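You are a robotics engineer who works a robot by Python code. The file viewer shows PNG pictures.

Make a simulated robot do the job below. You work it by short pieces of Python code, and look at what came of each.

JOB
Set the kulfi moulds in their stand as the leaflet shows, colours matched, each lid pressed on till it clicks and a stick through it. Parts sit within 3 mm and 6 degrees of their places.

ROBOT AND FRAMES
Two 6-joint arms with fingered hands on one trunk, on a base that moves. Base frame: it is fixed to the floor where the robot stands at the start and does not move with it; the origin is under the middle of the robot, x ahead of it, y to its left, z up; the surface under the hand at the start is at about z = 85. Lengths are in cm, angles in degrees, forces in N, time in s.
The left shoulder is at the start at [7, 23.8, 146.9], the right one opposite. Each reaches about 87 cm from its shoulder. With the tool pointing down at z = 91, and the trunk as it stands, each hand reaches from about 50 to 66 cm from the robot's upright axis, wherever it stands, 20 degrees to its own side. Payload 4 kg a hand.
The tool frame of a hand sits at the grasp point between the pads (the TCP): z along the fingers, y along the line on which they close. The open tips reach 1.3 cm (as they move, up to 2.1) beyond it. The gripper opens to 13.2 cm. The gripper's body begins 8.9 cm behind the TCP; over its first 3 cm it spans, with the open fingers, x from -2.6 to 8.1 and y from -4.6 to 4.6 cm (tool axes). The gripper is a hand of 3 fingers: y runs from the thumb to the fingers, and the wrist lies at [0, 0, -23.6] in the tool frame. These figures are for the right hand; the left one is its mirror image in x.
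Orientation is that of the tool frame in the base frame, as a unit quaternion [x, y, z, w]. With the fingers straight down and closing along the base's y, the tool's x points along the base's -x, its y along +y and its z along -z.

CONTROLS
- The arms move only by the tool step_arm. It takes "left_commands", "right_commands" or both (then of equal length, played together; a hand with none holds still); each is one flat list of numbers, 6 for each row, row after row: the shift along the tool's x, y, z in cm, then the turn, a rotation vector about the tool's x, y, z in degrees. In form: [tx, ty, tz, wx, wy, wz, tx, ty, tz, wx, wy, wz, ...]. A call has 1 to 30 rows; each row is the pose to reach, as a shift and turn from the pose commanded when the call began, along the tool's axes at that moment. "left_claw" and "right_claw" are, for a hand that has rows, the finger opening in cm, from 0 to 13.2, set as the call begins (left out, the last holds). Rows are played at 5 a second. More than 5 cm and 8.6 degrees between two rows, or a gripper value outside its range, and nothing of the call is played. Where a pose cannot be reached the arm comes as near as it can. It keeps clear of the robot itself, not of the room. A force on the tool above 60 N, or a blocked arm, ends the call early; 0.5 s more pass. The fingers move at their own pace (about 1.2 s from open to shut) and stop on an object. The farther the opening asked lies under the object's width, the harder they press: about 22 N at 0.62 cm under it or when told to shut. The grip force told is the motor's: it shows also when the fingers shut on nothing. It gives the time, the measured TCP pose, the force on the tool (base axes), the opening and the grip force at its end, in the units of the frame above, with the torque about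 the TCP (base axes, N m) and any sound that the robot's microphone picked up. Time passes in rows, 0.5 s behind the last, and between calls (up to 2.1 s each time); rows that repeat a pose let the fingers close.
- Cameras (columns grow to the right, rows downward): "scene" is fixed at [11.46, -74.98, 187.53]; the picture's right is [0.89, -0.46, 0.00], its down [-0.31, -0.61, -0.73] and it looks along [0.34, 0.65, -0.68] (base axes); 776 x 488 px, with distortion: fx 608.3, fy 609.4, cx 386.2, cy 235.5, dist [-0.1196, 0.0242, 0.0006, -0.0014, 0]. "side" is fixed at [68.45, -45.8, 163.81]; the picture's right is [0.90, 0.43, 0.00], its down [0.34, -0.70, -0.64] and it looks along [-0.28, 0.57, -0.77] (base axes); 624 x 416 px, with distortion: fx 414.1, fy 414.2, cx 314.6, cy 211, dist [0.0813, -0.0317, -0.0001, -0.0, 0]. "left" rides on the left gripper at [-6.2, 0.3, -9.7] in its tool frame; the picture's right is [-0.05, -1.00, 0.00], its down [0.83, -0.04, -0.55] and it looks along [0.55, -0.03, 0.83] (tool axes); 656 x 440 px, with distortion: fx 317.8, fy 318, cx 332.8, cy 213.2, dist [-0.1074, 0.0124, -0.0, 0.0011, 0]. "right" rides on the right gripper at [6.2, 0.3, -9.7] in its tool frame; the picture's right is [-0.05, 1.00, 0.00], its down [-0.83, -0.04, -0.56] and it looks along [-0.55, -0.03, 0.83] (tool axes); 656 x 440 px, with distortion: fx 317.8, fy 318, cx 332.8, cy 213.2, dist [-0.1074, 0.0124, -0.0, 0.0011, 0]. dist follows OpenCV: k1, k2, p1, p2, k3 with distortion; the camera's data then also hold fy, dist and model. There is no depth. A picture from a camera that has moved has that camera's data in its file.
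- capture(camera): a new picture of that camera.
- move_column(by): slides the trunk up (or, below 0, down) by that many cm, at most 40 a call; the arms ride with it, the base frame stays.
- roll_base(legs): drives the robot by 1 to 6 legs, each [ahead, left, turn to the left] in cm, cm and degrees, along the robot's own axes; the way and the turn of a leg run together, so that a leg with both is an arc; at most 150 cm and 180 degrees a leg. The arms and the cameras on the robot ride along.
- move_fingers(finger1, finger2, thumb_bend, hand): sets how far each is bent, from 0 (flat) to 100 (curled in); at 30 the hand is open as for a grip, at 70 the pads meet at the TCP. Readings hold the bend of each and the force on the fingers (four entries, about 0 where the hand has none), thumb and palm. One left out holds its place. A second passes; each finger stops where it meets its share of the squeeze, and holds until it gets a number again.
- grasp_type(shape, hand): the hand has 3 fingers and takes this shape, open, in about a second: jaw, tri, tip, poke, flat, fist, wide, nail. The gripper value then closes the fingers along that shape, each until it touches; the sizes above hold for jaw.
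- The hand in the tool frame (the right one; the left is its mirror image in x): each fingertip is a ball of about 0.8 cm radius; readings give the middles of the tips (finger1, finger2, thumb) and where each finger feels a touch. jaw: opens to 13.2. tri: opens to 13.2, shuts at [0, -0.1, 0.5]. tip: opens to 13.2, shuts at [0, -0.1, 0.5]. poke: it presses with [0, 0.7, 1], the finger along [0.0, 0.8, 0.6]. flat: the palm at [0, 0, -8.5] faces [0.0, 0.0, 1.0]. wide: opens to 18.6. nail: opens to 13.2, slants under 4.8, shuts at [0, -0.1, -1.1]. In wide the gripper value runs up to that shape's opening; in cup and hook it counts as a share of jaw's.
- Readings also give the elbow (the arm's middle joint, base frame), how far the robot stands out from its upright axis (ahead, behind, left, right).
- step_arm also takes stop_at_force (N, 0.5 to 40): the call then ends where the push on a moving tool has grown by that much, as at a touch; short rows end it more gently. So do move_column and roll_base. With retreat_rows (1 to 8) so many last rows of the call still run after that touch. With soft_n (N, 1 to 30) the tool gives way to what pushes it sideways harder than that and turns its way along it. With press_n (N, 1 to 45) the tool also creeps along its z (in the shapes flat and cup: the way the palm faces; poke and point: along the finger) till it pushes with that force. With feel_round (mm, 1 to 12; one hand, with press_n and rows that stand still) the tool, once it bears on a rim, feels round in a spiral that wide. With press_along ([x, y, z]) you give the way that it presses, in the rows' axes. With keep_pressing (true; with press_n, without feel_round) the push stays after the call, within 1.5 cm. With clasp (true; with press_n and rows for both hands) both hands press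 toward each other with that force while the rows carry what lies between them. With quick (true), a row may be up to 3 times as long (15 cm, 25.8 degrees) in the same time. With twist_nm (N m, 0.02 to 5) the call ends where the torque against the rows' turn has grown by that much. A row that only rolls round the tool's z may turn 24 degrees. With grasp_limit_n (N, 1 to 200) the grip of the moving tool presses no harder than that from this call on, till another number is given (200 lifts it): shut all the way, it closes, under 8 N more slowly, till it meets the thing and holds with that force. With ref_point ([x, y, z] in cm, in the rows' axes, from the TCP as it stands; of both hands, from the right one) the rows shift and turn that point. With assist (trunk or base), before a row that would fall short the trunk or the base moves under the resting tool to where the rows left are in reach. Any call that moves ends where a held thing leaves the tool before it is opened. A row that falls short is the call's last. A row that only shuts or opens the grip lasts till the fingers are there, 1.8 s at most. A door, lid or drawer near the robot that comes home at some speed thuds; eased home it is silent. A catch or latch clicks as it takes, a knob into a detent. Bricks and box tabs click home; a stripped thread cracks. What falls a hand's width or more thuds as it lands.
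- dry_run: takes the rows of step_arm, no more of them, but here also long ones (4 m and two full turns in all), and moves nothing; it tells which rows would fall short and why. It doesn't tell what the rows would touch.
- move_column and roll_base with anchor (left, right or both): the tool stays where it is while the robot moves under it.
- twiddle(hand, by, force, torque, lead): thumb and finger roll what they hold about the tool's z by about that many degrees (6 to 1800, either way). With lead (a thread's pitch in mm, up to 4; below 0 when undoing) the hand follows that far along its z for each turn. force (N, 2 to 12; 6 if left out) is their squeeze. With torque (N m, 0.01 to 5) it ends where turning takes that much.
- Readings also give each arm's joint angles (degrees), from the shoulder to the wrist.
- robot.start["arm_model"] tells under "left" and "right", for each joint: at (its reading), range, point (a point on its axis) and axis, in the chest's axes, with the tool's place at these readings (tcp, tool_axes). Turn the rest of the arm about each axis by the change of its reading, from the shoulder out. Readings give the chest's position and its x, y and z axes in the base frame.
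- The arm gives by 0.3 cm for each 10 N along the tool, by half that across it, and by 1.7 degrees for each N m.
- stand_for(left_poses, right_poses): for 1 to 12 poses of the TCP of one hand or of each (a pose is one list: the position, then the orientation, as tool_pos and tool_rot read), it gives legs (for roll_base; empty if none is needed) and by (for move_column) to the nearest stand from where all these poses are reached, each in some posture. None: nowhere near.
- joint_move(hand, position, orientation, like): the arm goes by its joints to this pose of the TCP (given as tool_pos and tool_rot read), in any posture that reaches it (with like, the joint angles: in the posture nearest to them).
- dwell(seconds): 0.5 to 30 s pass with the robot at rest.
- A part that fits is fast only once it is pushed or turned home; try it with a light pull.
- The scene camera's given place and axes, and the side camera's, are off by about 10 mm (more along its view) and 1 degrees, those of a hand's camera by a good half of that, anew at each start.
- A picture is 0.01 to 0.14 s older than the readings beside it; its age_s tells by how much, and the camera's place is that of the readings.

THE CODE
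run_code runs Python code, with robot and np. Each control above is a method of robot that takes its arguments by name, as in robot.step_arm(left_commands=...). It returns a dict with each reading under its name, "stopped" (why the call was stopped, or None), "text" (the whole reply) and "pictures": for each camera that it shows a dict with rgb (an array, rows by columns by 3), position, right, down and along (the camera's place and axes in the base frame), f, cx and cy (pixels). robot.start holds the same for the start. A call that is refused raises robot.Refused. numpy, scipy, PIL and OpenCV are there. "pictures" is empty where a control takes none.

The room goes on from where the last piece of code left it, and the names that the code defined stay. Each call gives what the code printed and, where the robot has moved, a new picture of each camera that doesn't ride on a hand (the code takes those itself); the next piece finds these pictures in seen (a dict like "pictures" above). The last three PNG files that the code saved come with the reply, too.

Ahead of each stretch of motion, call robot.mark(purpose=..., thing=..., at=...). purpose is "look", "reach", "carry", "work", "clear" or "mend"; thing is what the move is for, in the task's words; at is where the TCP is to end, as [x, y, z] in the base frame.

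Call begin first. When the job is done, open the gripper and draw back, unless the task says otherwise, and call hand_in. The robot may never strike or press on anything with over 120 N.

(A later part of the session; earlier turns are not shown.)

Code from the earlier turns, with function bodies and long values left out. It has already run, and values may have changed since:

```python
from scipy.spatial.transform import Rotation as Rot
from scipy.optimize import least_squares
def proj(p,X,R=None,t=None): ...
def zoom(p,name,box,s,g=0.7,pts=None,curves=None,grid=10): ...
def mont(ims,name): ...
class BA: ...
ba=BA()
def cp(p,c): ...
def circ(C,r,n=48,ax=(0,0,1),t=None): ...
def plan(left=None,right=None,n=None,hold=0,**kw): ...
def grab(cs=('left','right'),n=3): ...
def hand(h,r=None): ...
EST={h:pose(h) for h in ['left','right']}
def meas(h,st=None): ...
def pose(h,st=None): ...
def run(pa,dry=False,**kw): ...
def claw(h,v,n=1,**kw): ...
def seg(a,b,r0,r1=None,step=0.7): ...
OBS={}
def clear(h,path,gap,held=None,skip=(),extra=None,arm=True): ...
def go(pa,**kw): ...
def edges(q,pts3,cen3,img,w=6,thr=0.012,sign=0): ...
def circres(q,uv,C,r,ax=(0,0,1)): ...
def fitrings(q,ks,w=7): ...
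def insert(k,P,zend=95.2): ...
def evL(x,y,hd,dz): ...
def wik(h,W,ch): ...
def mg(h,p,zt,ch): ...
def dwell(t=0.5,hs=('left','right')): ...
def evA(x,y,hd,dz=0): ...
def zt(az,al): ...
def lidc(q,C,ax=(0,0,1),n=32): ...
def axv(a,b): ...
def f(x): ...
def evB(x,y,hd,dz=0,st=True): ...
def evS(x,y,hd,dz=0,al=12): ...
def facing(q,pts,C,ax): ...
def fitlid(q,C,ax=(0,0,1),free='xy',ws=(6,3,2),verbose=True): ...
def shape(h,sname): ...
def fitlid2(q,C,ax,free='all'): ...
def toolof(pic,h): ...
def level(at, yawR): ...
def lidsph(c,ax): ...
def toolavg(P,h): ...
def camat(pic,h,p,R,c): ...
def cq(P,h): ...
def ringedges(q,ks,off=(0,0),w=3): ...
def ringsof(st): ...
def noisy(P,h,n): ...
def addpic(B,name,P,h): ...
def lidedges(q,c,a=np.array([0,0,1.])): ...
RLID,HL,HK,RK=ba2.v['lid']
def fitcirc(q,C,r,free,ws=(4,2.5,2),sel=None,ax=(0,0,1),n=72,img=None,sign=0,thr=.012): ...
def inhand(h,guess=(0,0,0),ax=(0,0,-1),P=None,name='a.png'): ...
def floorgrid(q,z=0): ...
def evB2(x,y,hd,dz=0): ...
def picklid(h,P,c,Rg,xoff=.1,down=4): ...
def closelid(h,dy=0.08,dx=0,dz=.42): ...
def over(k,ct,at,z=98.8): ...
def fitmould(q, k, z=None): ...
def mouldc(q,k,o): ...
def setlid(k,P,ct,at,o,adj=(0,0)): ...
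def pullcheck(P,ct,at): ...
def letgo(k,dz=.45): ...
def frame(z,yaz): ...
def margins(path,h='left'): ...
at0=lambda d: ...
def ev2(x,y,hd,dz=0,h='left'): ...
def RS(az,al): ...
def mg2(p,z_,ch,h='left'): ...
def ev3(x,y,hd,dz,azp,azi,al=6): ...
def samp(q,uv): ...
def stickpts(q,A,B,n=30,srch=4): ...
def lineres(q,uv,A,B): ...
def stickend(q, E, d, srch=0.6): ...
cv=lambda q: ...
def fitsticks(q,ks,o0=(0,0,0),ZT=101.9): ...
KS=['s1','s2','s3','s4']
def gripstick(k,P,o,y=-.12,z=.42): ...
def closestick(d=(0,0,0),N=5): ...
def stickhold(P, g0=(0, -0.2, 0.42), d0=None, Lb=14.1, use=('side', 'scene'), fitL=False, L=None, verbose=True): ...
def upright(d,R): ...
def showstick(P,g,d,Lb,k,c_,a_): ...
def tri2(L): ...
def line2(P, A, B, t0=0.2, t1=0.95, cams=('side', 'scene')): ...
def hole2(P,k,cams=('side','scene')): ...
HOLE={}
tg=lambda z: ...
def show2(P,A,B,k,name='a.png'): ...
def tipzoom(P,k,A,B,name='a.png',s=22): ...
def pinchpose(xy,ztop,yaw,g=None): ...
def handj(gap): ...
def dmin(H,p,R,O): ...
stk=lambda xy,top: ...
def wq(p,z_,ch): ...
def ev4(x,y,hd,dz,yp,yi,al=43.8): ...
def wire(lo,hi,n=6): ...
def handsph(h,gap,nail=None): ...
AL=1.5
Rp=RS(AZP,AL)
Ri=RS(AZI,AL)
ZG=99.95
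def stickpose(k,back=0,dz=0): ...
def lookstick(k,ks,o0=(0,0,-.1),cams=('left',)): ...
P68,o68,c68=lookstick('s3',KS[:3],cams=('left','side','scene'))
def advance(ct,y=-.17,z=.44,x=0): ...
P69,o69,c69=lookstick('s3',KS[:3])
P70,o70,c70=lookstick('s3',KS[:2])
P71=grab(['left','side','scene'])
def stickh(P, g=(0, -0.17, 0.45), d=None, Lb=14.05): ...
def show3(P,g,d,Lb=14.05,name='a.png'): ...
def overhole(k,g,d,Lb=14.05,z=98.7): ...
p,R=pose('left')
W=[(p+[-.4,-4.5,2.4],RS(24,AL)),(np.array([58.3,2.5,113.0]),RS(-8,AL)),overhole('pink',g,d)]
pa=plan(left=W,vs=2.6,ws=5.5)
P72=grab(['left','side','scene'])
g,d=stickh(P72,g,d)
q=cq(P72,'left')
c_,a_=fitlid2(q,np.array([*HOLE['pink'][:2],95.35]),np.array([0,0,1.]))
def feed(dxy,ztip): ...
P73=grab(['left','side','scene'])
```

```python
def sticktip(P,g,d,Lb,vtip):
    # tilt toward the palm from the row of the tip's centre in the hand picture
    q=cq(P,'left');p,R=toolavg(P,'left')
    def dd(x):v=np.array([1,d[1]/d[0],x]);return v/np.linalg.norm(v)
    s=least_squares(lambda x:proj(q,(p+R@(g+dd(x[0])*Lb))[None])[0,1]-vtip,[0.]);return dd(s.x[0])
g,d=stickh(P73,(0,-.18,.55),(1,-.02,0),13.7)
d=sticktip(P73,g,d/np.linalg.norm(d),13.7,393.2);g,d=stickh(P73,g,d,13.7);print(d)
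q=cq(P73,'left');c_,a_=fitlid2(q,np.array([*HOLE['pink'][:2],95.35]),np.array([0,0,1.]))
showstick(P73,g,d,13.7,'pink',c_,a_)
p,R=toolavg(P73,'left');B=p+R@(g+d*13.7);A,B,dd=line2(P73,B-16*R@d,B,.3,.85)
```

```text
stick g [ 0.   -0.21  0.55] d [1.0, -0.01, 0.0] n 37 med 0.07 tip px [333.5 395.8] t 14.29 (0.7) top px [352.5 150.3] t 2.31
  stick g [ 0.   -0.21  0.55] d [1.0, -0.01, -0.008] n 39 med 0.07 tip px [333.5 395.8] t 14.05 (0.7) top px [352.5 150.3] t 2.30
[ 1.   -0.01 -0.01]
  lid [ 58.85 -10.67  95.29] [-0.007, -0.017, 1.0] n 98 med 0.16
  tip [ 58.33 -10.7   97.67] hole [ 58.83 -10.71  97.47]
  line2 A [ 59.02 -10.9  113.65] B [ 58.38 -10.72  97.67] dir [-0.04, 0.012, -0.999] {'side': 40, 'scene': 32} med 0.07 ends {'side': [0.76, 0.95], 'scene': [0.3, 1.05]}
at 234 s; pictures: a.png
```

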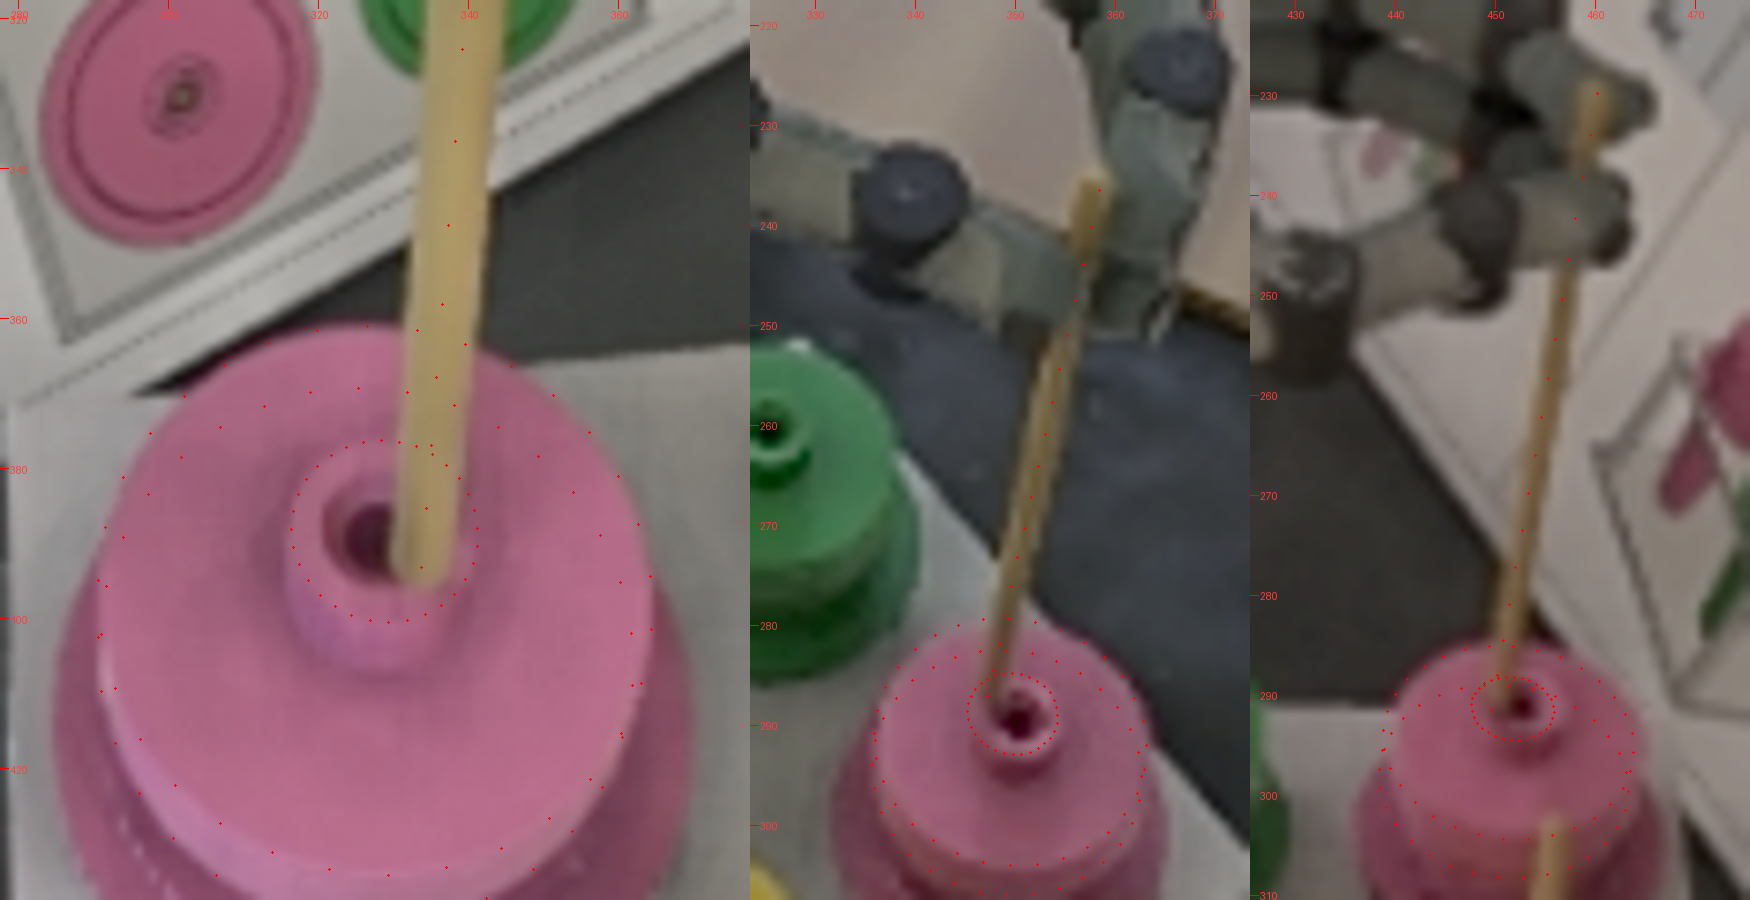

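```python
p,R=toolavg(P73,'left');EST['left']=(p,R)
dw=R@d;dw=(dw+dd)/np.linalg.norm(dw+dd);Rt=upright(R.T@dw,R)
tipT=g+d*13.7;B=p+R@tipT;tgt=B+[.53,-.04,.3]
Rh=Rot.from_matrix([R,Rt]).mean([.6,.4]).as_matrix()
path=[(B+[.05,0,.3]-R@tipT,R),(B+[.3,-.02,.42]-Rh@tipT,Rh),(tgt+[0,0,.12]-Rt@tipT,Rt),(tgt-Rt@tipT,Rt)]
robot.mark(purpose='mend',thing='stick',at=path[-1][0].tolist())
r=go({'left':path});hand('left')
def tipcheck(k,g,d,Lb,s=9):
    P=grab(['left','side','scene']);g,d=stickh(P,g,d,Lb);q=cq(P,'left');p,R=toolavg(P,'left')
    c_,a_=fitlid2(q,np.array([*HOLE[k][:2],95.35]),np.array([0,0,1.]));B=p+R@(g+d*Lb);H=c_+a_*HK
    A2,B2,d2=line2(P,B-16*R@d,B,.3,.85);B2=B2+d2*(B2[2]-97.5)
    print('  hand cam: tip-hole',B-H,'dir',(R@d).round(3).tolist(),' fixed cams: line-hole',(B2-HOLE[k])[:2])
    ims=[];ln=np.array([B-R@d*t for t in np.arange(0,3,.5)]);u,v=proj(q,H[None])[0].astype(int)
    ims.append(zoom(q,None,(u-20,v-28,u+20,v+16),20,curves=[proj(q,ln),proj(q,circ(H,.8,30)),proj(q,circ(H,.53,20))],grid=5))
    for c in('side','scene'):
        qq=cp(P[c],c);u,v=proj(qq,HOLE[k][None])[0].astype(int)
        ims.append(zoom(qq,None,(u-10,v-32,u+12,v+8),22,curves=[proj(qq,np.array([B2-d2*t for t in np.arange(0,6,.5)]))],pts=proj(qq,HOLE[k][None]),grid=5))
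    mont([ims],'a.png');return P,g,d,B-H
P74,g,d,e=tipcheck('pink',g,d,13.7)
```

```text
t 234.6 stopped None
  left [ 58.36 -10.28 111.75] est [ 58.41 -10.25 111.73] z [0.807, -0.59, 0.012] F [-0.6, -0.2, -0.7] T [0.03, 0.01, 0.0] gap 0.02 grip 2.9 q [ -5.  20.   0.  91. 101.  28.  10.]
  tips [[-1.17, 0.66, 0.62], [1.16, 0.81, 0.65], [0.04, -1.02, 0.41]] ff [2.0, 1.8, 0.1, 0.0, 3.8, 0.1] {'left_touch': [[-1.05, 0.14, 0.61], [1.21, 0.11, 0.56], [-0.04, -0.29, 0.53]]}
  stick g [ 0.   -0.22  0.55] d [1.0, 0.015, -0.008] n 26 med 0.32 tip px [328.3 395.5] t 14.02 (1.2) top px [354.5 151.3] t 2.27
  lid [ 58.65 -10.5   95.77] [-0.018, -0.029, 0.999] n 76 med 0.20
  line2 A [ 58.66 -10.7  114.07] B [ 59.31 -10.8   98.07] dir [0.04, -0.006, -0.999] {'side': 40, 'scene': 37} med 0.05 ends {'side': [0.89, 2.06], 'scene': [-0.36, 1.06]}
  hand cam: tip-hole [0.32 0.11 0.13] dir [0.015, 0.014, -1.0]  fixed cams: line-hole [0.38 0.01]
at 235 s; pictures: scene, side, a.png
```

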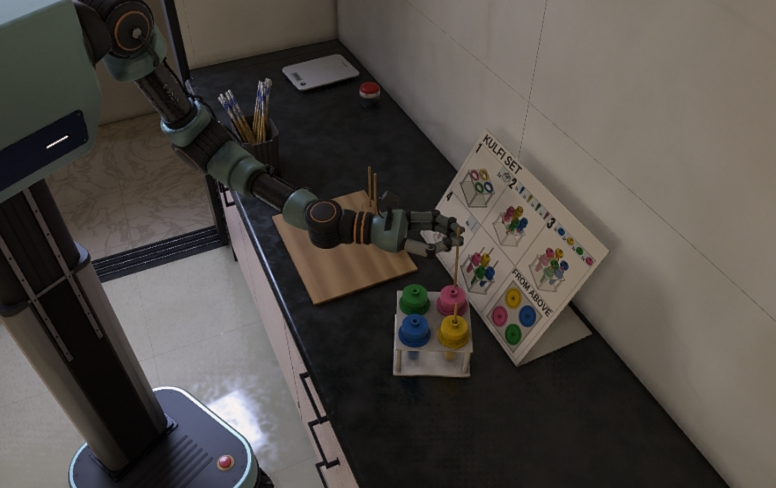

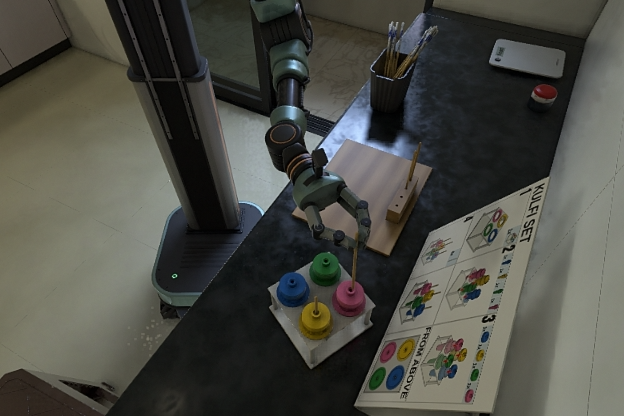

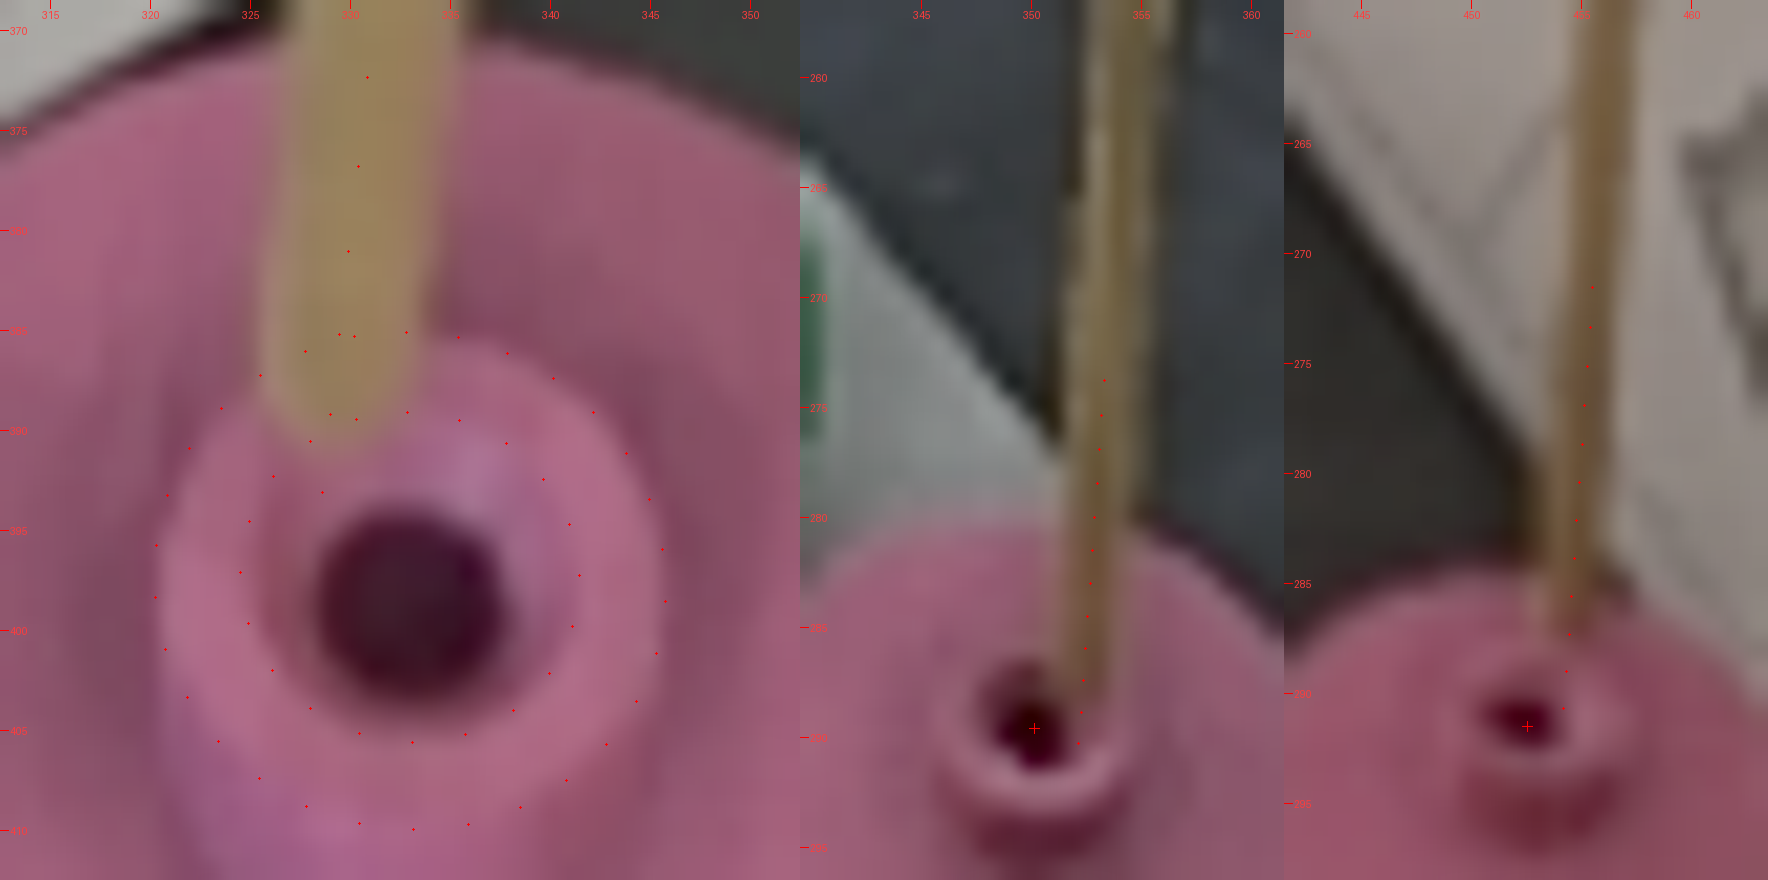

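```python
p,R=toolavg(P74,'left');EST['left']=(p,R)
d=sticktip(P74,g,d,13.7,389.0);print(d,R@d)
dw=R@d+np.array([.04,-.006,-1]);dw/=np.linalg.norm(dw);Rt=upright(R.T@dw,R)
tipT=g+d*13.7;B=p+R@tipT;print(B)
tgt=B+[-.39,-.02,0];Rh=lambda u:Rot.from_matrix([R,Rt]).mean([1-u,u]).as_matrix()
path=[(B+(tgt-B)*u-Rh(u)@tipT,Rh(u)) for u in(.3,.65,.9)]+[(tgt+[0,0,-dz]-Rt@tipT,Rt) for dz in(.03,.1,.17,.24,.3)]
r=go({'left':path},stop_at_force=2.0);hand('left')
P75,g,d,e=tipcheck('pink',g,d,13.7)
```

```text
[1.   0.01 0.01] [ 0.03  0.   -1.  ]
[ 59.15 -10.62  98.08]
t 236.7 stopped None
  left [ 58.59 -10.31 111.46] est [ 58.57 -10.28 111.47] z [0.807, -0.59, -0.015] F [1.0, -0.3, 0.3] T [0.01, -0.03, -0.02] gap 0.02 grip 3.4 q [ -5.  20.   0.  92. 106.  28.   7.]
  tips [[-1.17, 0.66, 0.62], [1.16, 0.81, 0.65], [0.04, -1.02, 0.41]] ff [2.0, 1.9, 0.0, 0.0, 3.9, 0.0] {'left_touch': [[-1.12, 0.18, 0.51], [1.19, 0.17, 0.57], [-0.07, -0.33, 0.52]]}
  stick g [ 0.   -0.23  0.55] d [1.0, 0.013, 0.011] n 39 med 0.14 tip px [328.9 391.1] t 13.98 (3.0) top px [354.7 151.2] t 2.29
  lid [ 58.85 -10.67  95.27] [-0.006, -0.004, 1.0] n 98 med 0.17
  line2 A [ 58.86 -10.89 113.79] B [ 59.07 -10.88  97.79] dir [0.013, 0.001, -1.0] {'side': 40, 'scene': 38} med 0.05 ends {'side': [0.75, 5.3], 'scene': [0.57, 2.83]}
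  hand cam: tip-hole [ 0.09 -0.01  0.34] dir [-0.0, 0.005, -1.0]  fixed cams: line-hole [ 0.13 -0.07]
at 237 s; pictures: scene, side, a.png
```

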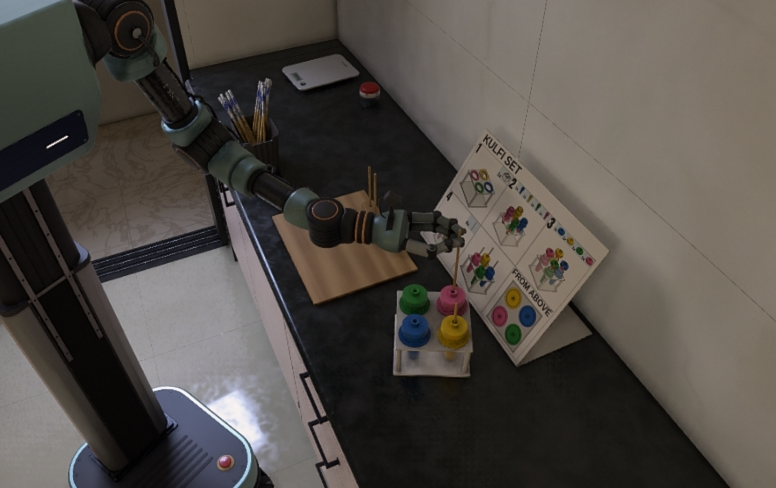

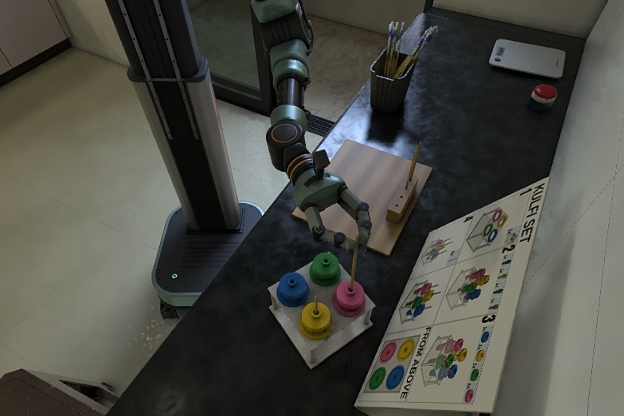

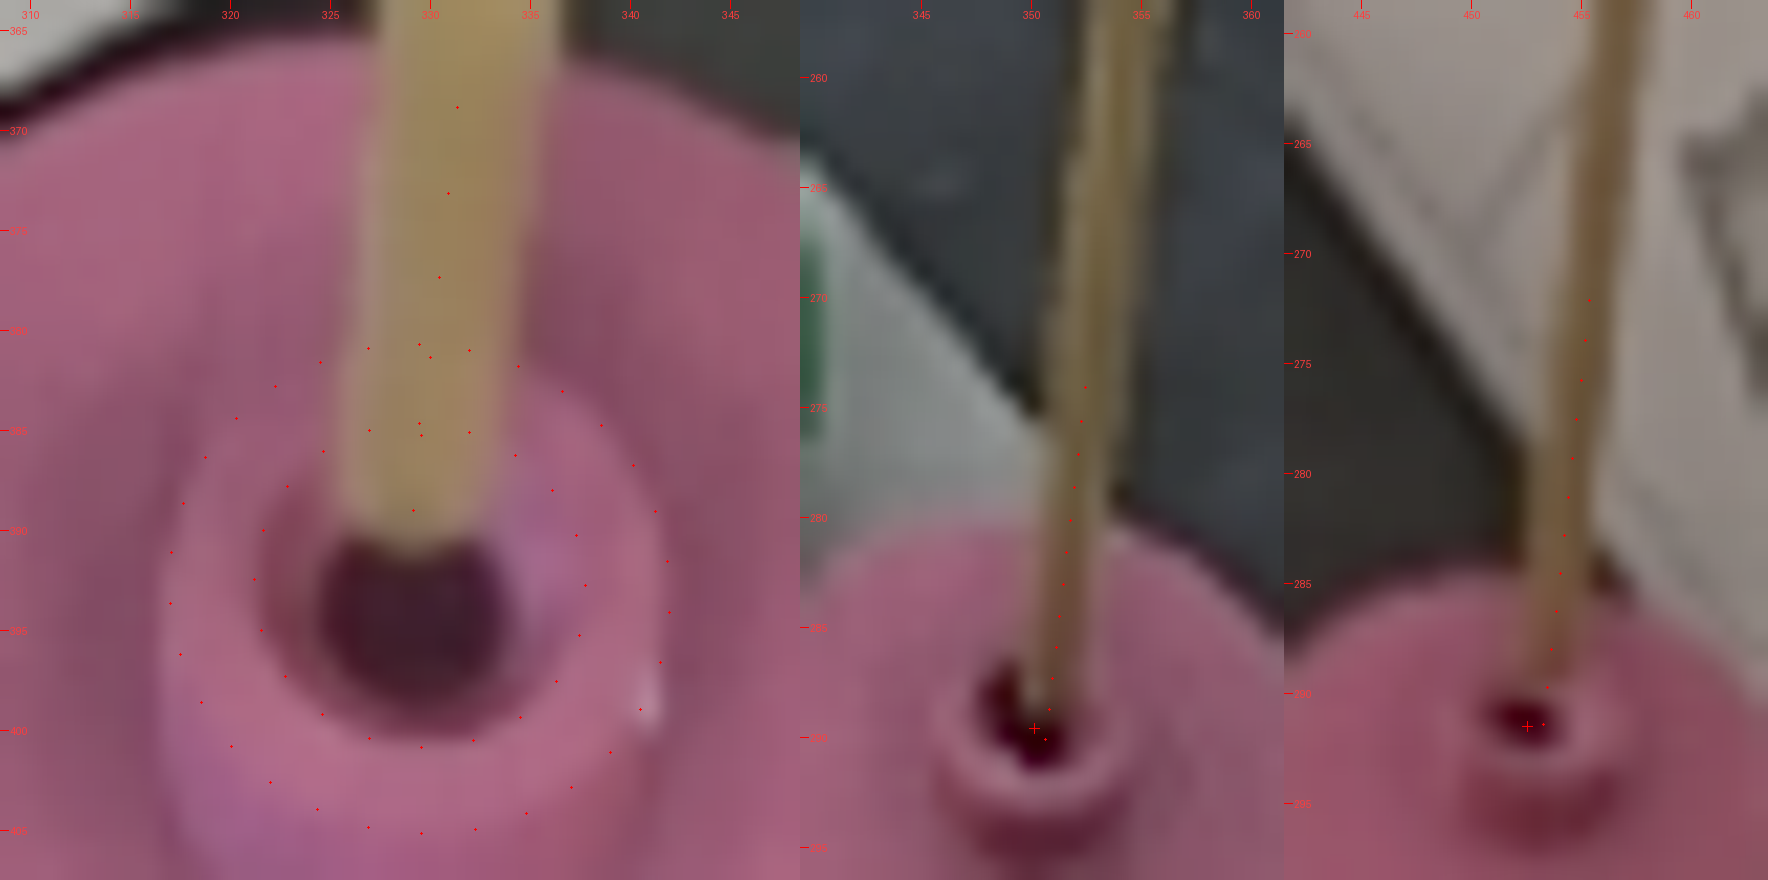

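```python
def creep(dxy,dzs=(.07,.15,.24,.33,.42,.51,.6,.7,.82,.96,1.15,1.4)):
    p,R=pose('left');robot.mark(purpose='work',thing='stick',at=(p+[0,0,-11.1]).tolist())
    r=go({'left':[(p+[dxy[0]*min(1,(i+1)/3),dxy[1]*min(1,(i+1)/3),-dz],R) for i,dz in enumerate(dzs)]},stop_at_force=1.8);hand('left');return r
r=creep((-.06,.02))
P76=grab(['left','side','scene']);show3(P76,g,d,13.7)
```

```text
t 239.5 stopped None
  left [ 58.47 -10.17 110.04] est [ 58.48 -10.19 110.05] z [0.807, -0.59, -0.015] F [0.4, -0.6, 0.3] T [0.01, 0.04, 0.0] gap 0.02 grip 3.3 q [ -5.  20.   0.  89. 100.  28.  12.]
  tips [[-1.17, 0.66, 0.62], [1.16, 0.81, 0.65], [0.04, -1.02, 0.41]] ff [1.9, 1.8, 0.1, 0.0, 3.9, 0.0] {'left_touch': [[-1.09, 0.07, 0.62], [1.24, 0.1, 0.59], [0.0, -0.34, 0.57]]}
at 240 s; pictures: scene, side, a.png
```

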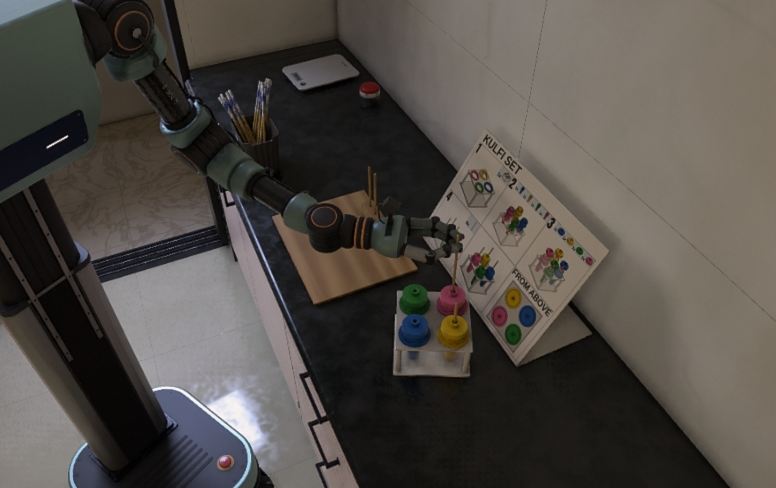

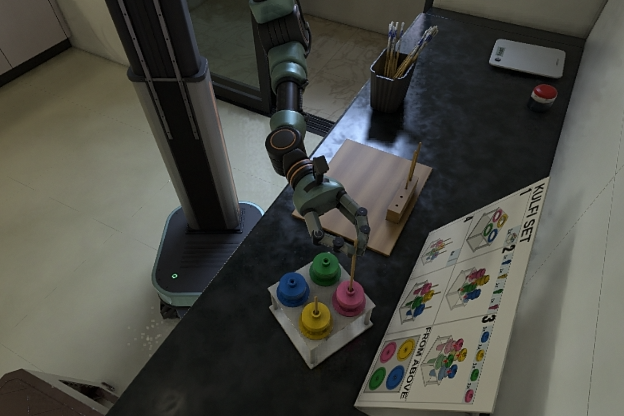

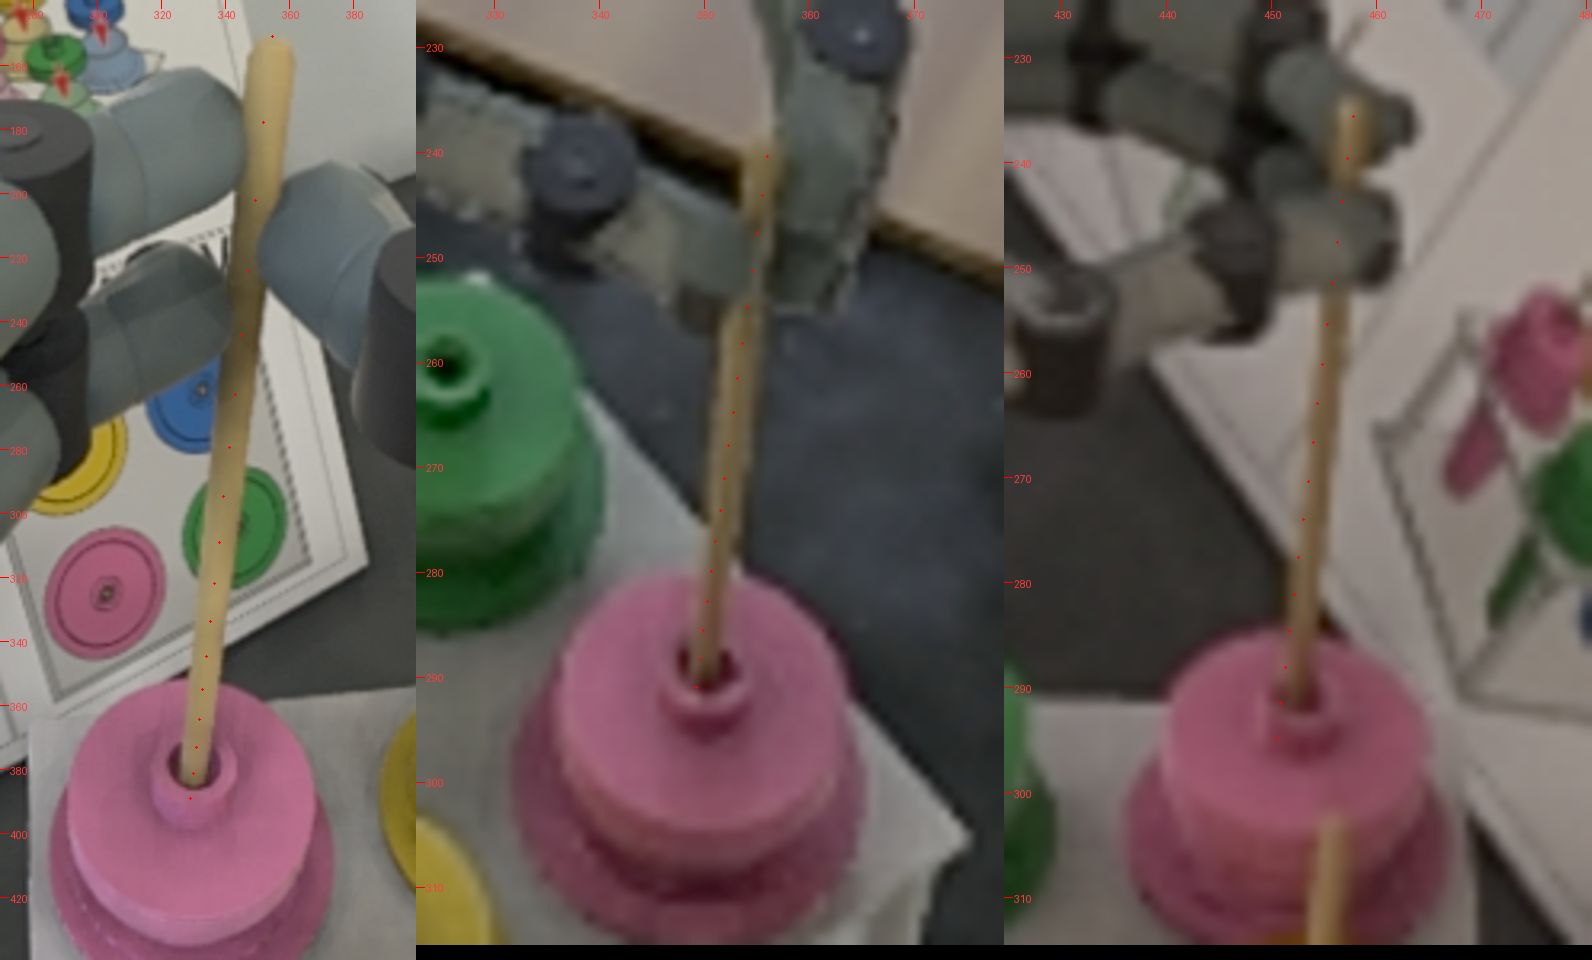

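```python
def feed2(ztip,dxy=(0,0)):
    p,R=pose('left');zs=[ztip-.15,ztip-.4,ztip-.75]+list(np.linspace(ztip-1.2,87.7,17))+[87.35,87.05,86.8,86.6,86.4,86.2]
    path=[(p+[dxy[0]*min(1,i/6),dxy[1]*min(1,i/6),z-ztip],R) for i,z in enumerate(zs)];clear('left',path,.3)
    r=go({'left':path},stop_at_force=2.2);hand('left');print('  tip z',round(ztip+meas('left')[0][2]-p[2],2));return r
r=feed2(96.35)
P77=grab(['left','side','scene']);show3(P77,g,d,13.7)
```

```text
clear left zmin 94.5 {'ringgreen': (np.float64(2.1), 25, [4.0, 0.0, -11.0]), 'pgreen': (np.float64(1.4), 25, [4.0, 0.0, -11.0]), 'ppink': (np.float64(1.5), 25, [1.0, 1.0, -0.0]), 'lgreen': (np.float64(0.8), 25, [4.0, 0.0, -11.0]), 'lpink': (np.float64(0.7), 25, [1.0, 1.0, 1.0])}
t 245.3 stopped stopped in row 26 (left hand): the force on the tool changed by as much as was asked; the commanded pose now lies on the row's line, as far along as the tool got
  left [ 58.46 -10.14 100.25] est [ 58.46 -10.15 100.18] z [0.808, -0.589, -0.025] F [0.0, -0.9, 0.6] T [0.02, -0.02, -0.01] gap 0.02 grip 2.8 q [ 2. 14.  0. 65. 62. 30. 49.]
  extra {'stopped in row 26 (left hand)': "the force on the tool changed by as much as was asked; the commanded pose now lies on the row's line, as far along as the tool got"}
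  tips [[-1.17, 0.66, 0.62], [1.16, 0.81, 0.65], [0.0, -1.01, 0.53]] ff [1.9, 1.6, 0.0, 0.0, 3.6, 0.0] {'left_touch': [[-1.12, 0.11, 0.57], [1.23, 0.07, 0.54], [-0.04, -0.46, 0.48]]}
  tip z 86.55
at 245 s; pictures: scene, side, a.png
```

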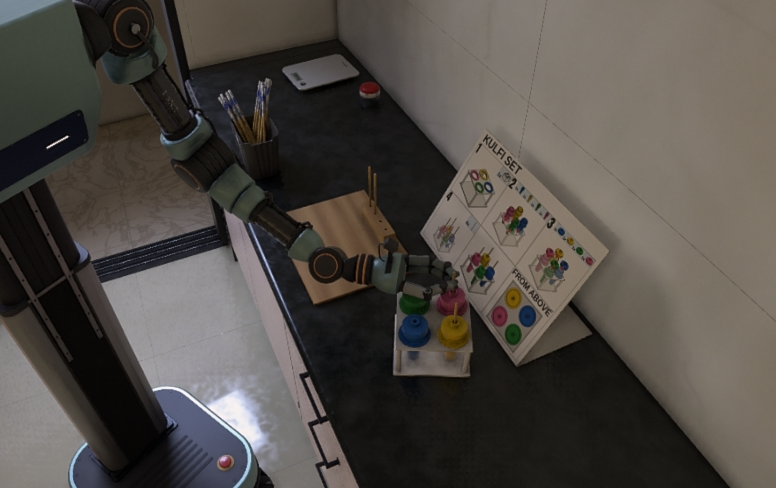

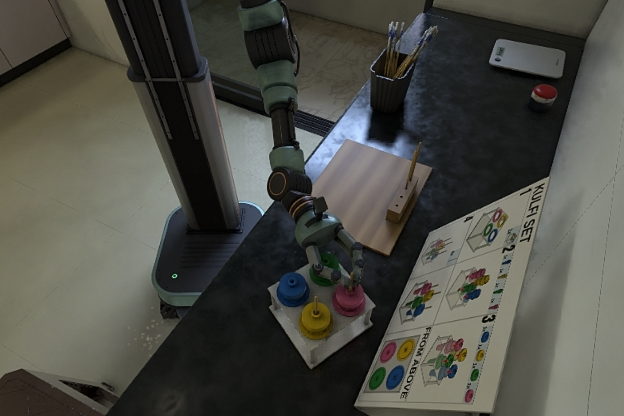

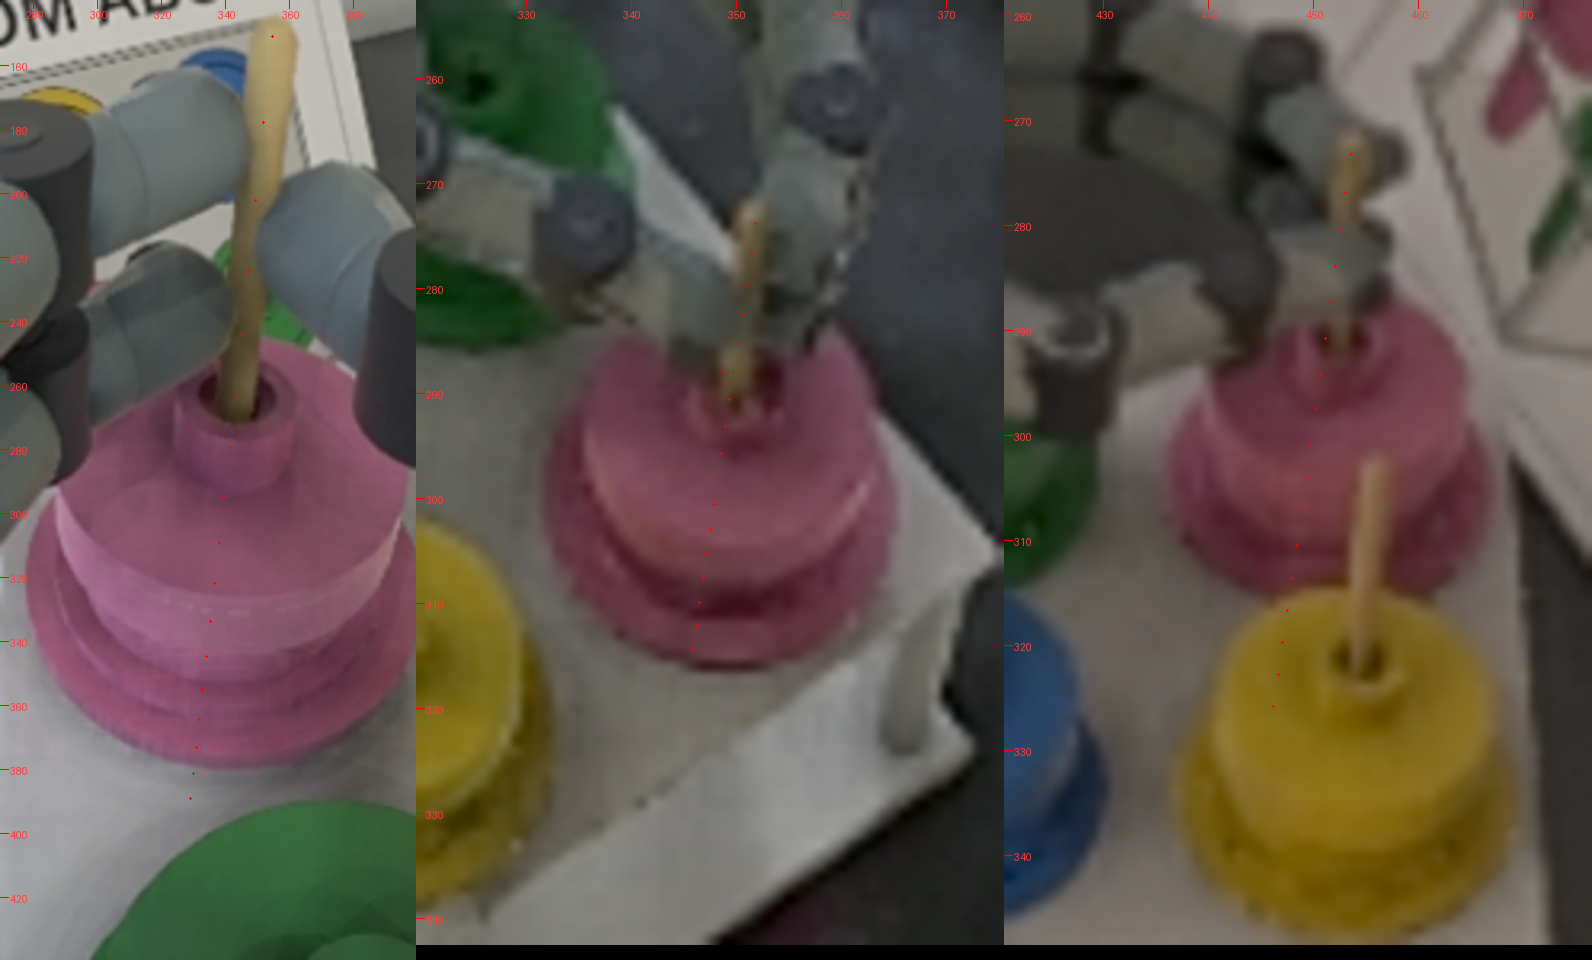

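```python
def tonext(k,done):
    robot.mark(purpose='clear',thing='stick',at=(pose('left')[0]+[0,0,3]).tolist())
    claw('left',1.7);OBS['st'+done]=stk(HOLE[done],102.8)
    p,R=pose('left')
    W=[(p-2.2*R[:,2]+[0,0,2.4],R),(np.array([(p[0]+49)/2,3,105]),RS(-2,AL)),stickpose(k,7,1.2),stickpose(k,2.4)]
    pa=plan(left=W,vs=2.8,ws=6);print(len(pa['left']));margins(pa['left']);clear('left',pa['left'],1.7);run(pa,dry=True);return pa
pa=tonext('s2','pink')
```

```text
t 246.8 stopped None
  left [ 58.46 -10.15 100.29] est [ 58.46 -10.15 100.26] z [0.807, -0.59, -0.024] F [0.0, -0.1, 0.8] T [-0.03, 0.02, -0.02] gap 1.56 grip 0.1 q [ 2. 14.  0. 65. 62. 30. 49.]
  extra {'left_mean force': [-0.2, 0.08, 0.36], 'right_mean force': [0.01, 0.05, 0.15]}
  tips [[-1.15, 1.7, 0.55], [1.26, 1.67, 0.64], [0.02, -1.83, 0.53]] ff [0.0, 0.0, 0.0, 0.1, 0.0, 0.0] {}
18
  margins [16, 18, 18, 17, 17, 17, 17, 16, 16, 16, 17, 17, 17, 16, 15, 16, 16, 16]
  clear left zmin 94.8 {'s1': (np.float64(2.8), 17, [-1.0, 2.0, 1.0]), 's2': (np.float64(1.6), 17, [0.0, -2.0, 1.0]), 'ringgreen': (np.float64(2.8), 0, [4.0, 0.0, -11.0]), 'pgreen': (np.float64(1.8), 0, [4.0, 0.0, -11.0]), 'ppink': (np.float64(2.1), 0, [1.0, 2.0, 1.0]), 'lgreen': (np.float64(1.2), 0, [4.0, 0.0, -11.0]), 'lpink': (np.float64(1.6), 0, [1.0, 2.0, 1.0]), 'stpink': (np.float64(0.3), 0, [0.0, -2.0, 1.0])}
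  left n 18 maxerr 0.00 bad [] qmin [-13.   6.   0.  67.  64.  29.  13.] qmax [  1.  17.   0.  88. 110.  91.  47.]
['every row is in reach']
at 247 s; pictures: scene, side
```

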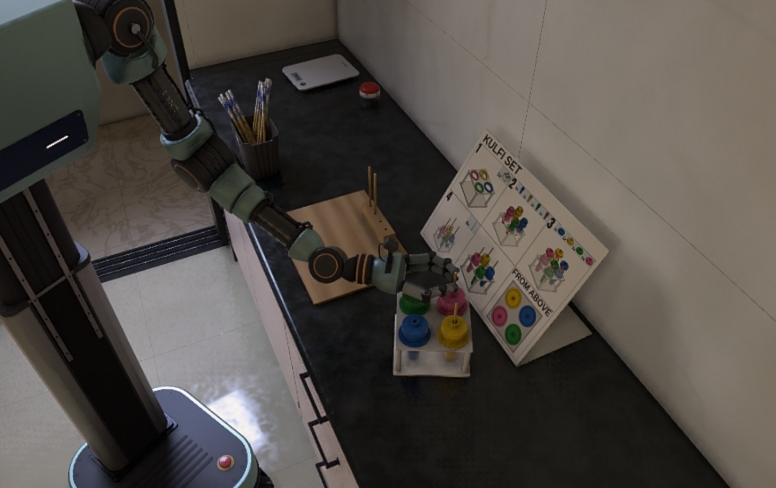

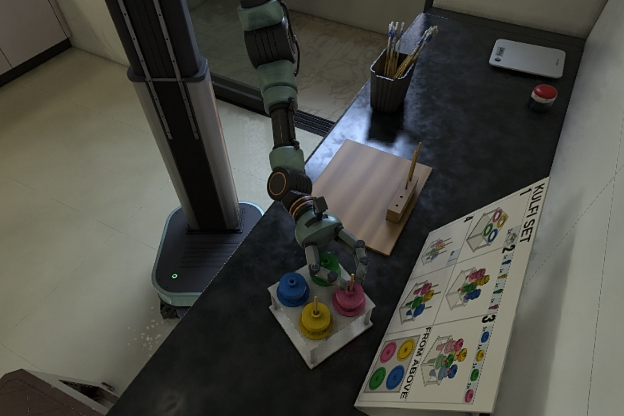

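```python
robot.mark(purpose='reach',thing='stick',at=stickpose('s2')[0].tolist())
r=go(pa)
def darkspot(q,u,rad=7):
    im=np.sqrt(q['rgb'].astype(float)).mean(2)
    for it in range(4):
        yy,xx=np.mgrid[int(u[1])-rad-2:min(int(u[1])+rad+3,440),int(u[0])-rad-2:int(u[0])+rad+3];m=np.hypot(xx-u[0],yy-u[1])<rad+1;v=im[yy,xx]
        hi=np.percentile(v[m],90);lo=np.percentile(v[m],12);w=np.clip((hi-v)/(hi-lo)*2.5-.75,0,1)*m;u=np.array([(w*xx).sum(),(w*yy).sum()])/w.sum()
    return u
def topedge(q,E):
    # outline of the stick's top by colour (tan against grey)
    t=np.arange(-.5,.5,.005);uv=proj(q,E+np.outer(t,[0,0,1]));c=samp(q,uv);y=c[:,0]-c[:,2];h=(np.median(y[:40])+y[-1])/2;return uv[np.nonzero(y>h)[0].max()]
def fitblock(q,ks,hs,o0=(0,0,-.1),zh=None):
    o=np.array(o0,float)
    for it in range(2):
        D={}
        for k in ks:
            P0=np.array([*ba.v[k][:2],0])+o
            U=stickpts(q,P0+[0,0,90.8],P0+[0,0,101.2],40,srch=7 if it==0 else 2.5);D[k]=(U[(abs(U[:,3]-1)<.12)&(U[:,2]>.8)],topedge(q,P0+[0,0,101.9]))
        Hh={}
        for k in hs:
            u=proj(q,(np.array([*ba.v[k][:2],zh or 89.7])+o)[None])[0]
            if u[1]<428:Hh[k]=darkspot(q,u)
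        def f(x):
            r=[];z_=zh or x[3]
            for k,(U,e) in D.items():
                P0=np.array([*ba.v[k][:2],0])+x[:3]
                r+=[lineres(q,U[:,:2],P0+[0,0,90],P0+[0,0,102])*.4,[(proj(q,P0[None]+[0,0,101.9])[0,1]-e[1])*1.5]]
            for k,u in Hh.items():r+=[(proj(q,(np.array([*ba.v[k][:2],z_])+x[:3])[None])[0]-u)*1.5]
            return np.concatenate(r+[x[:3]*.7,[(x[3]-89.7)*.01]])
        s=least_squares(f,[*o,89.7],loss='cauchy',f_scale=.4);o=s.x[:3]
    print('  block off',o.round(2),'zh %.2f'%s.x[3],list(Hh),'med %.2f'%np.median(abs(s.fun)));return o
def intool(P,k,o):p,R=toolavg(P,'left');return (np.array([*ba.v[k][:2],ZG])+o-p)@R
for P_ in(P68,P69,P70):
    o_=fitblock(cq(P_,'left'),KS[:3],['s4']);print(intool(P_,'s3',o_))
P78=grab(['left','side','scene']);o_=fitblock(cq(P78,'left'),KS[:2],KS[2:]);print(intool(P78,'s2',o_))
zoom(cq(P78,'left'),'a.png',(170,60,480,420),2.6,curves=[proj(cq(P78,'left'),np.array([[*ba.v[j][:2],z] for z in np.linspace(89.7,101.9,13)])+o_) for j in KS],grid=20)
```

```text
t 250.7 stopped None
  left [56.87 22.67 99.82] est [56.88 22.69 99.86] z [0.866, 0.5, -0.03] F [0.0, 0.1, 0.8] T [-0.02, -0.03, 0.02] gap 1.6 grip 0.0 q [-12.  17.   0.  77. 110.  89.  25.]
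  block off [-0.   -0.04 -0.18] zh 89.67 ['s4'] med 0.06
[ 0.04 -0.01  2.73]
  block off [ 0.06 -0.06 -0.14] zh 89.56 ['s4'] med 0.07
[-0.01 -0.27  0.46]
  block off [ 0.02 -0.03 -0.18] zh 89.65 ['s4'] med 0.10
[ 0.   -0.15  0.43]
  block off [-0.01 -0.05 -0.18] zh 89.71 ['s3', 's4'] med 0.07
[-0.03 -0.26  2.81]
at 251 s; pictures: scene, side, a.png
```

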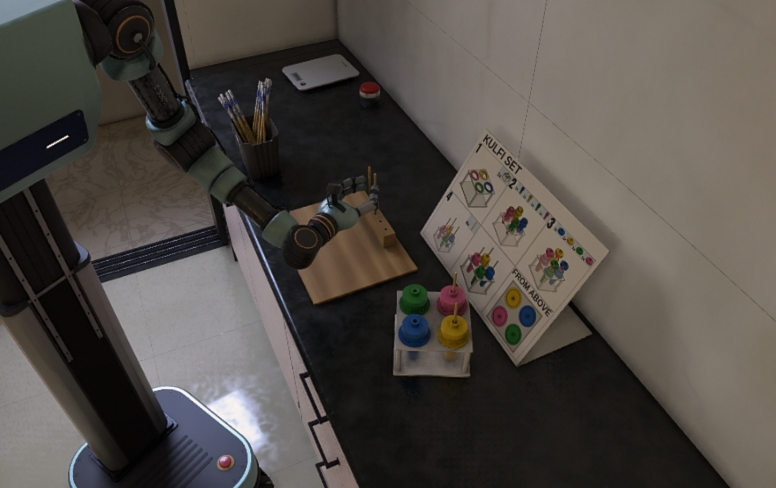

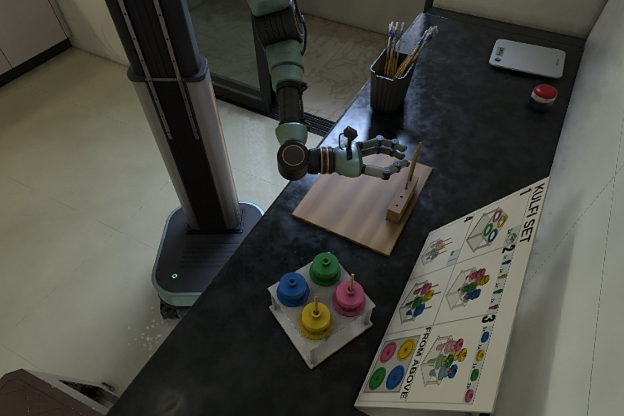

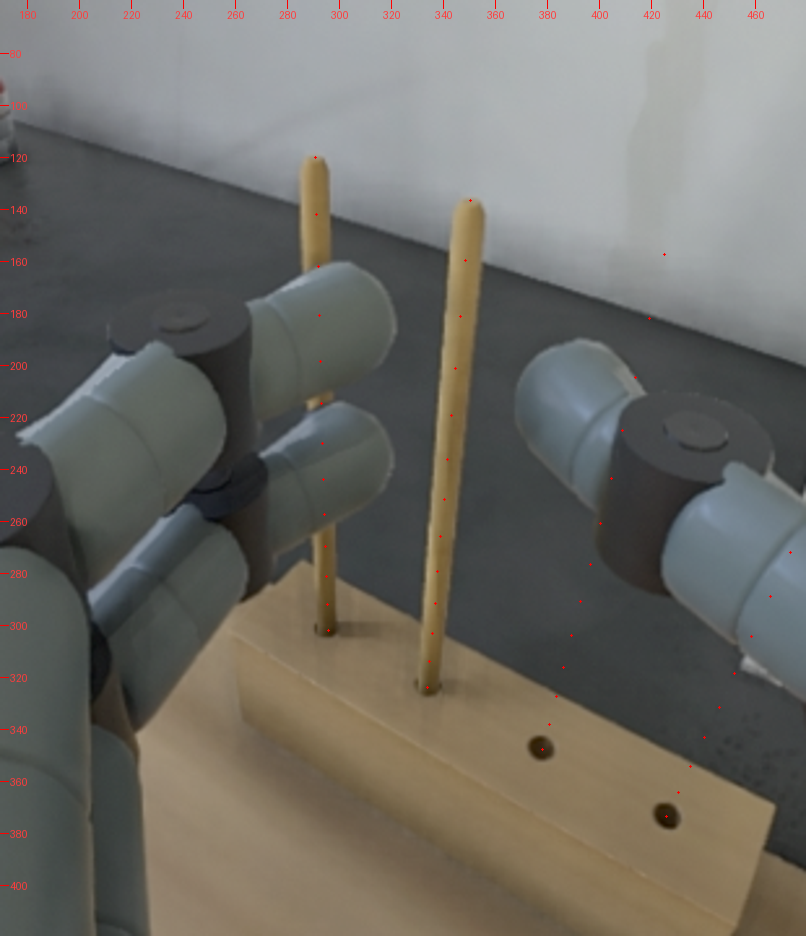

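```python
r=advance(intool(P78,'s2',o_),y=-.09,z=.44,x=0)
P79=grab(['left']);o_=fitblock(cq(P79,'left'),KS[:2],KS[2:],zh=89.65);c79=intool(P79,'s2',o_);print(c79)
if r['stopped'] is None and abs(c79[2]-.44)<.1 and abs(c79[1]+.17)<.2:
    r=closestick((0,c79[1]+.17 if abs(c79[1]+.17)>.05 else 0,0),N=3)
P80=grab(['left']);zoom(cq(P80,'left'),'a.png',(250,130,450,420),3,grid=20)
```

```text
t 252.1 stopped None
  left [59.01 23.81 99.86] est [59.01 23.79 99.85] z [0.865, 0.501, -0.033] F [-0.1, -0.4, 0.0] T [-0.02, 0.0, -0.01] gap 1.6 grip 0.1 q [-12.  20.   0.  75. 113.  88.  26.]
  block off [-0.01 -0.07 -0.14] zh 89.70 ['s3', 's4'] med 0.10
[ 0.04 -0.08  0.42]
t 253.6 stopped None
  left [58.97 23.86 99.88] est [58.97 23.86 99.87] z [0.868, 0.496, -0.035] F [-0.3, -0.2, 0.3] T [0.01, 0.03, 0.0] gap 0.01 grip 3.4 q [-12.  20.   0.  76. 113.  88.  26.]
  extra {'left_mean force': [-0.22, -0.43, -0.2], 'right_mean force': [0.05, 0.11, -0.08]}
  tips [[-1.25, 0.96, 0.47], [1.19, 0.93, 0.64], [-0.04, -0.83, 0.54]] ff [1.6, 2.5, 0.0, 0.0, 4.1, 0.0] {'left_touch': [[-1.22, 0.34, 0.52], [1.1, 0.34, 0.47], [-0.04, -0.21, 0.55]]}
at 254 s; pictures: scene, side, a.png
```

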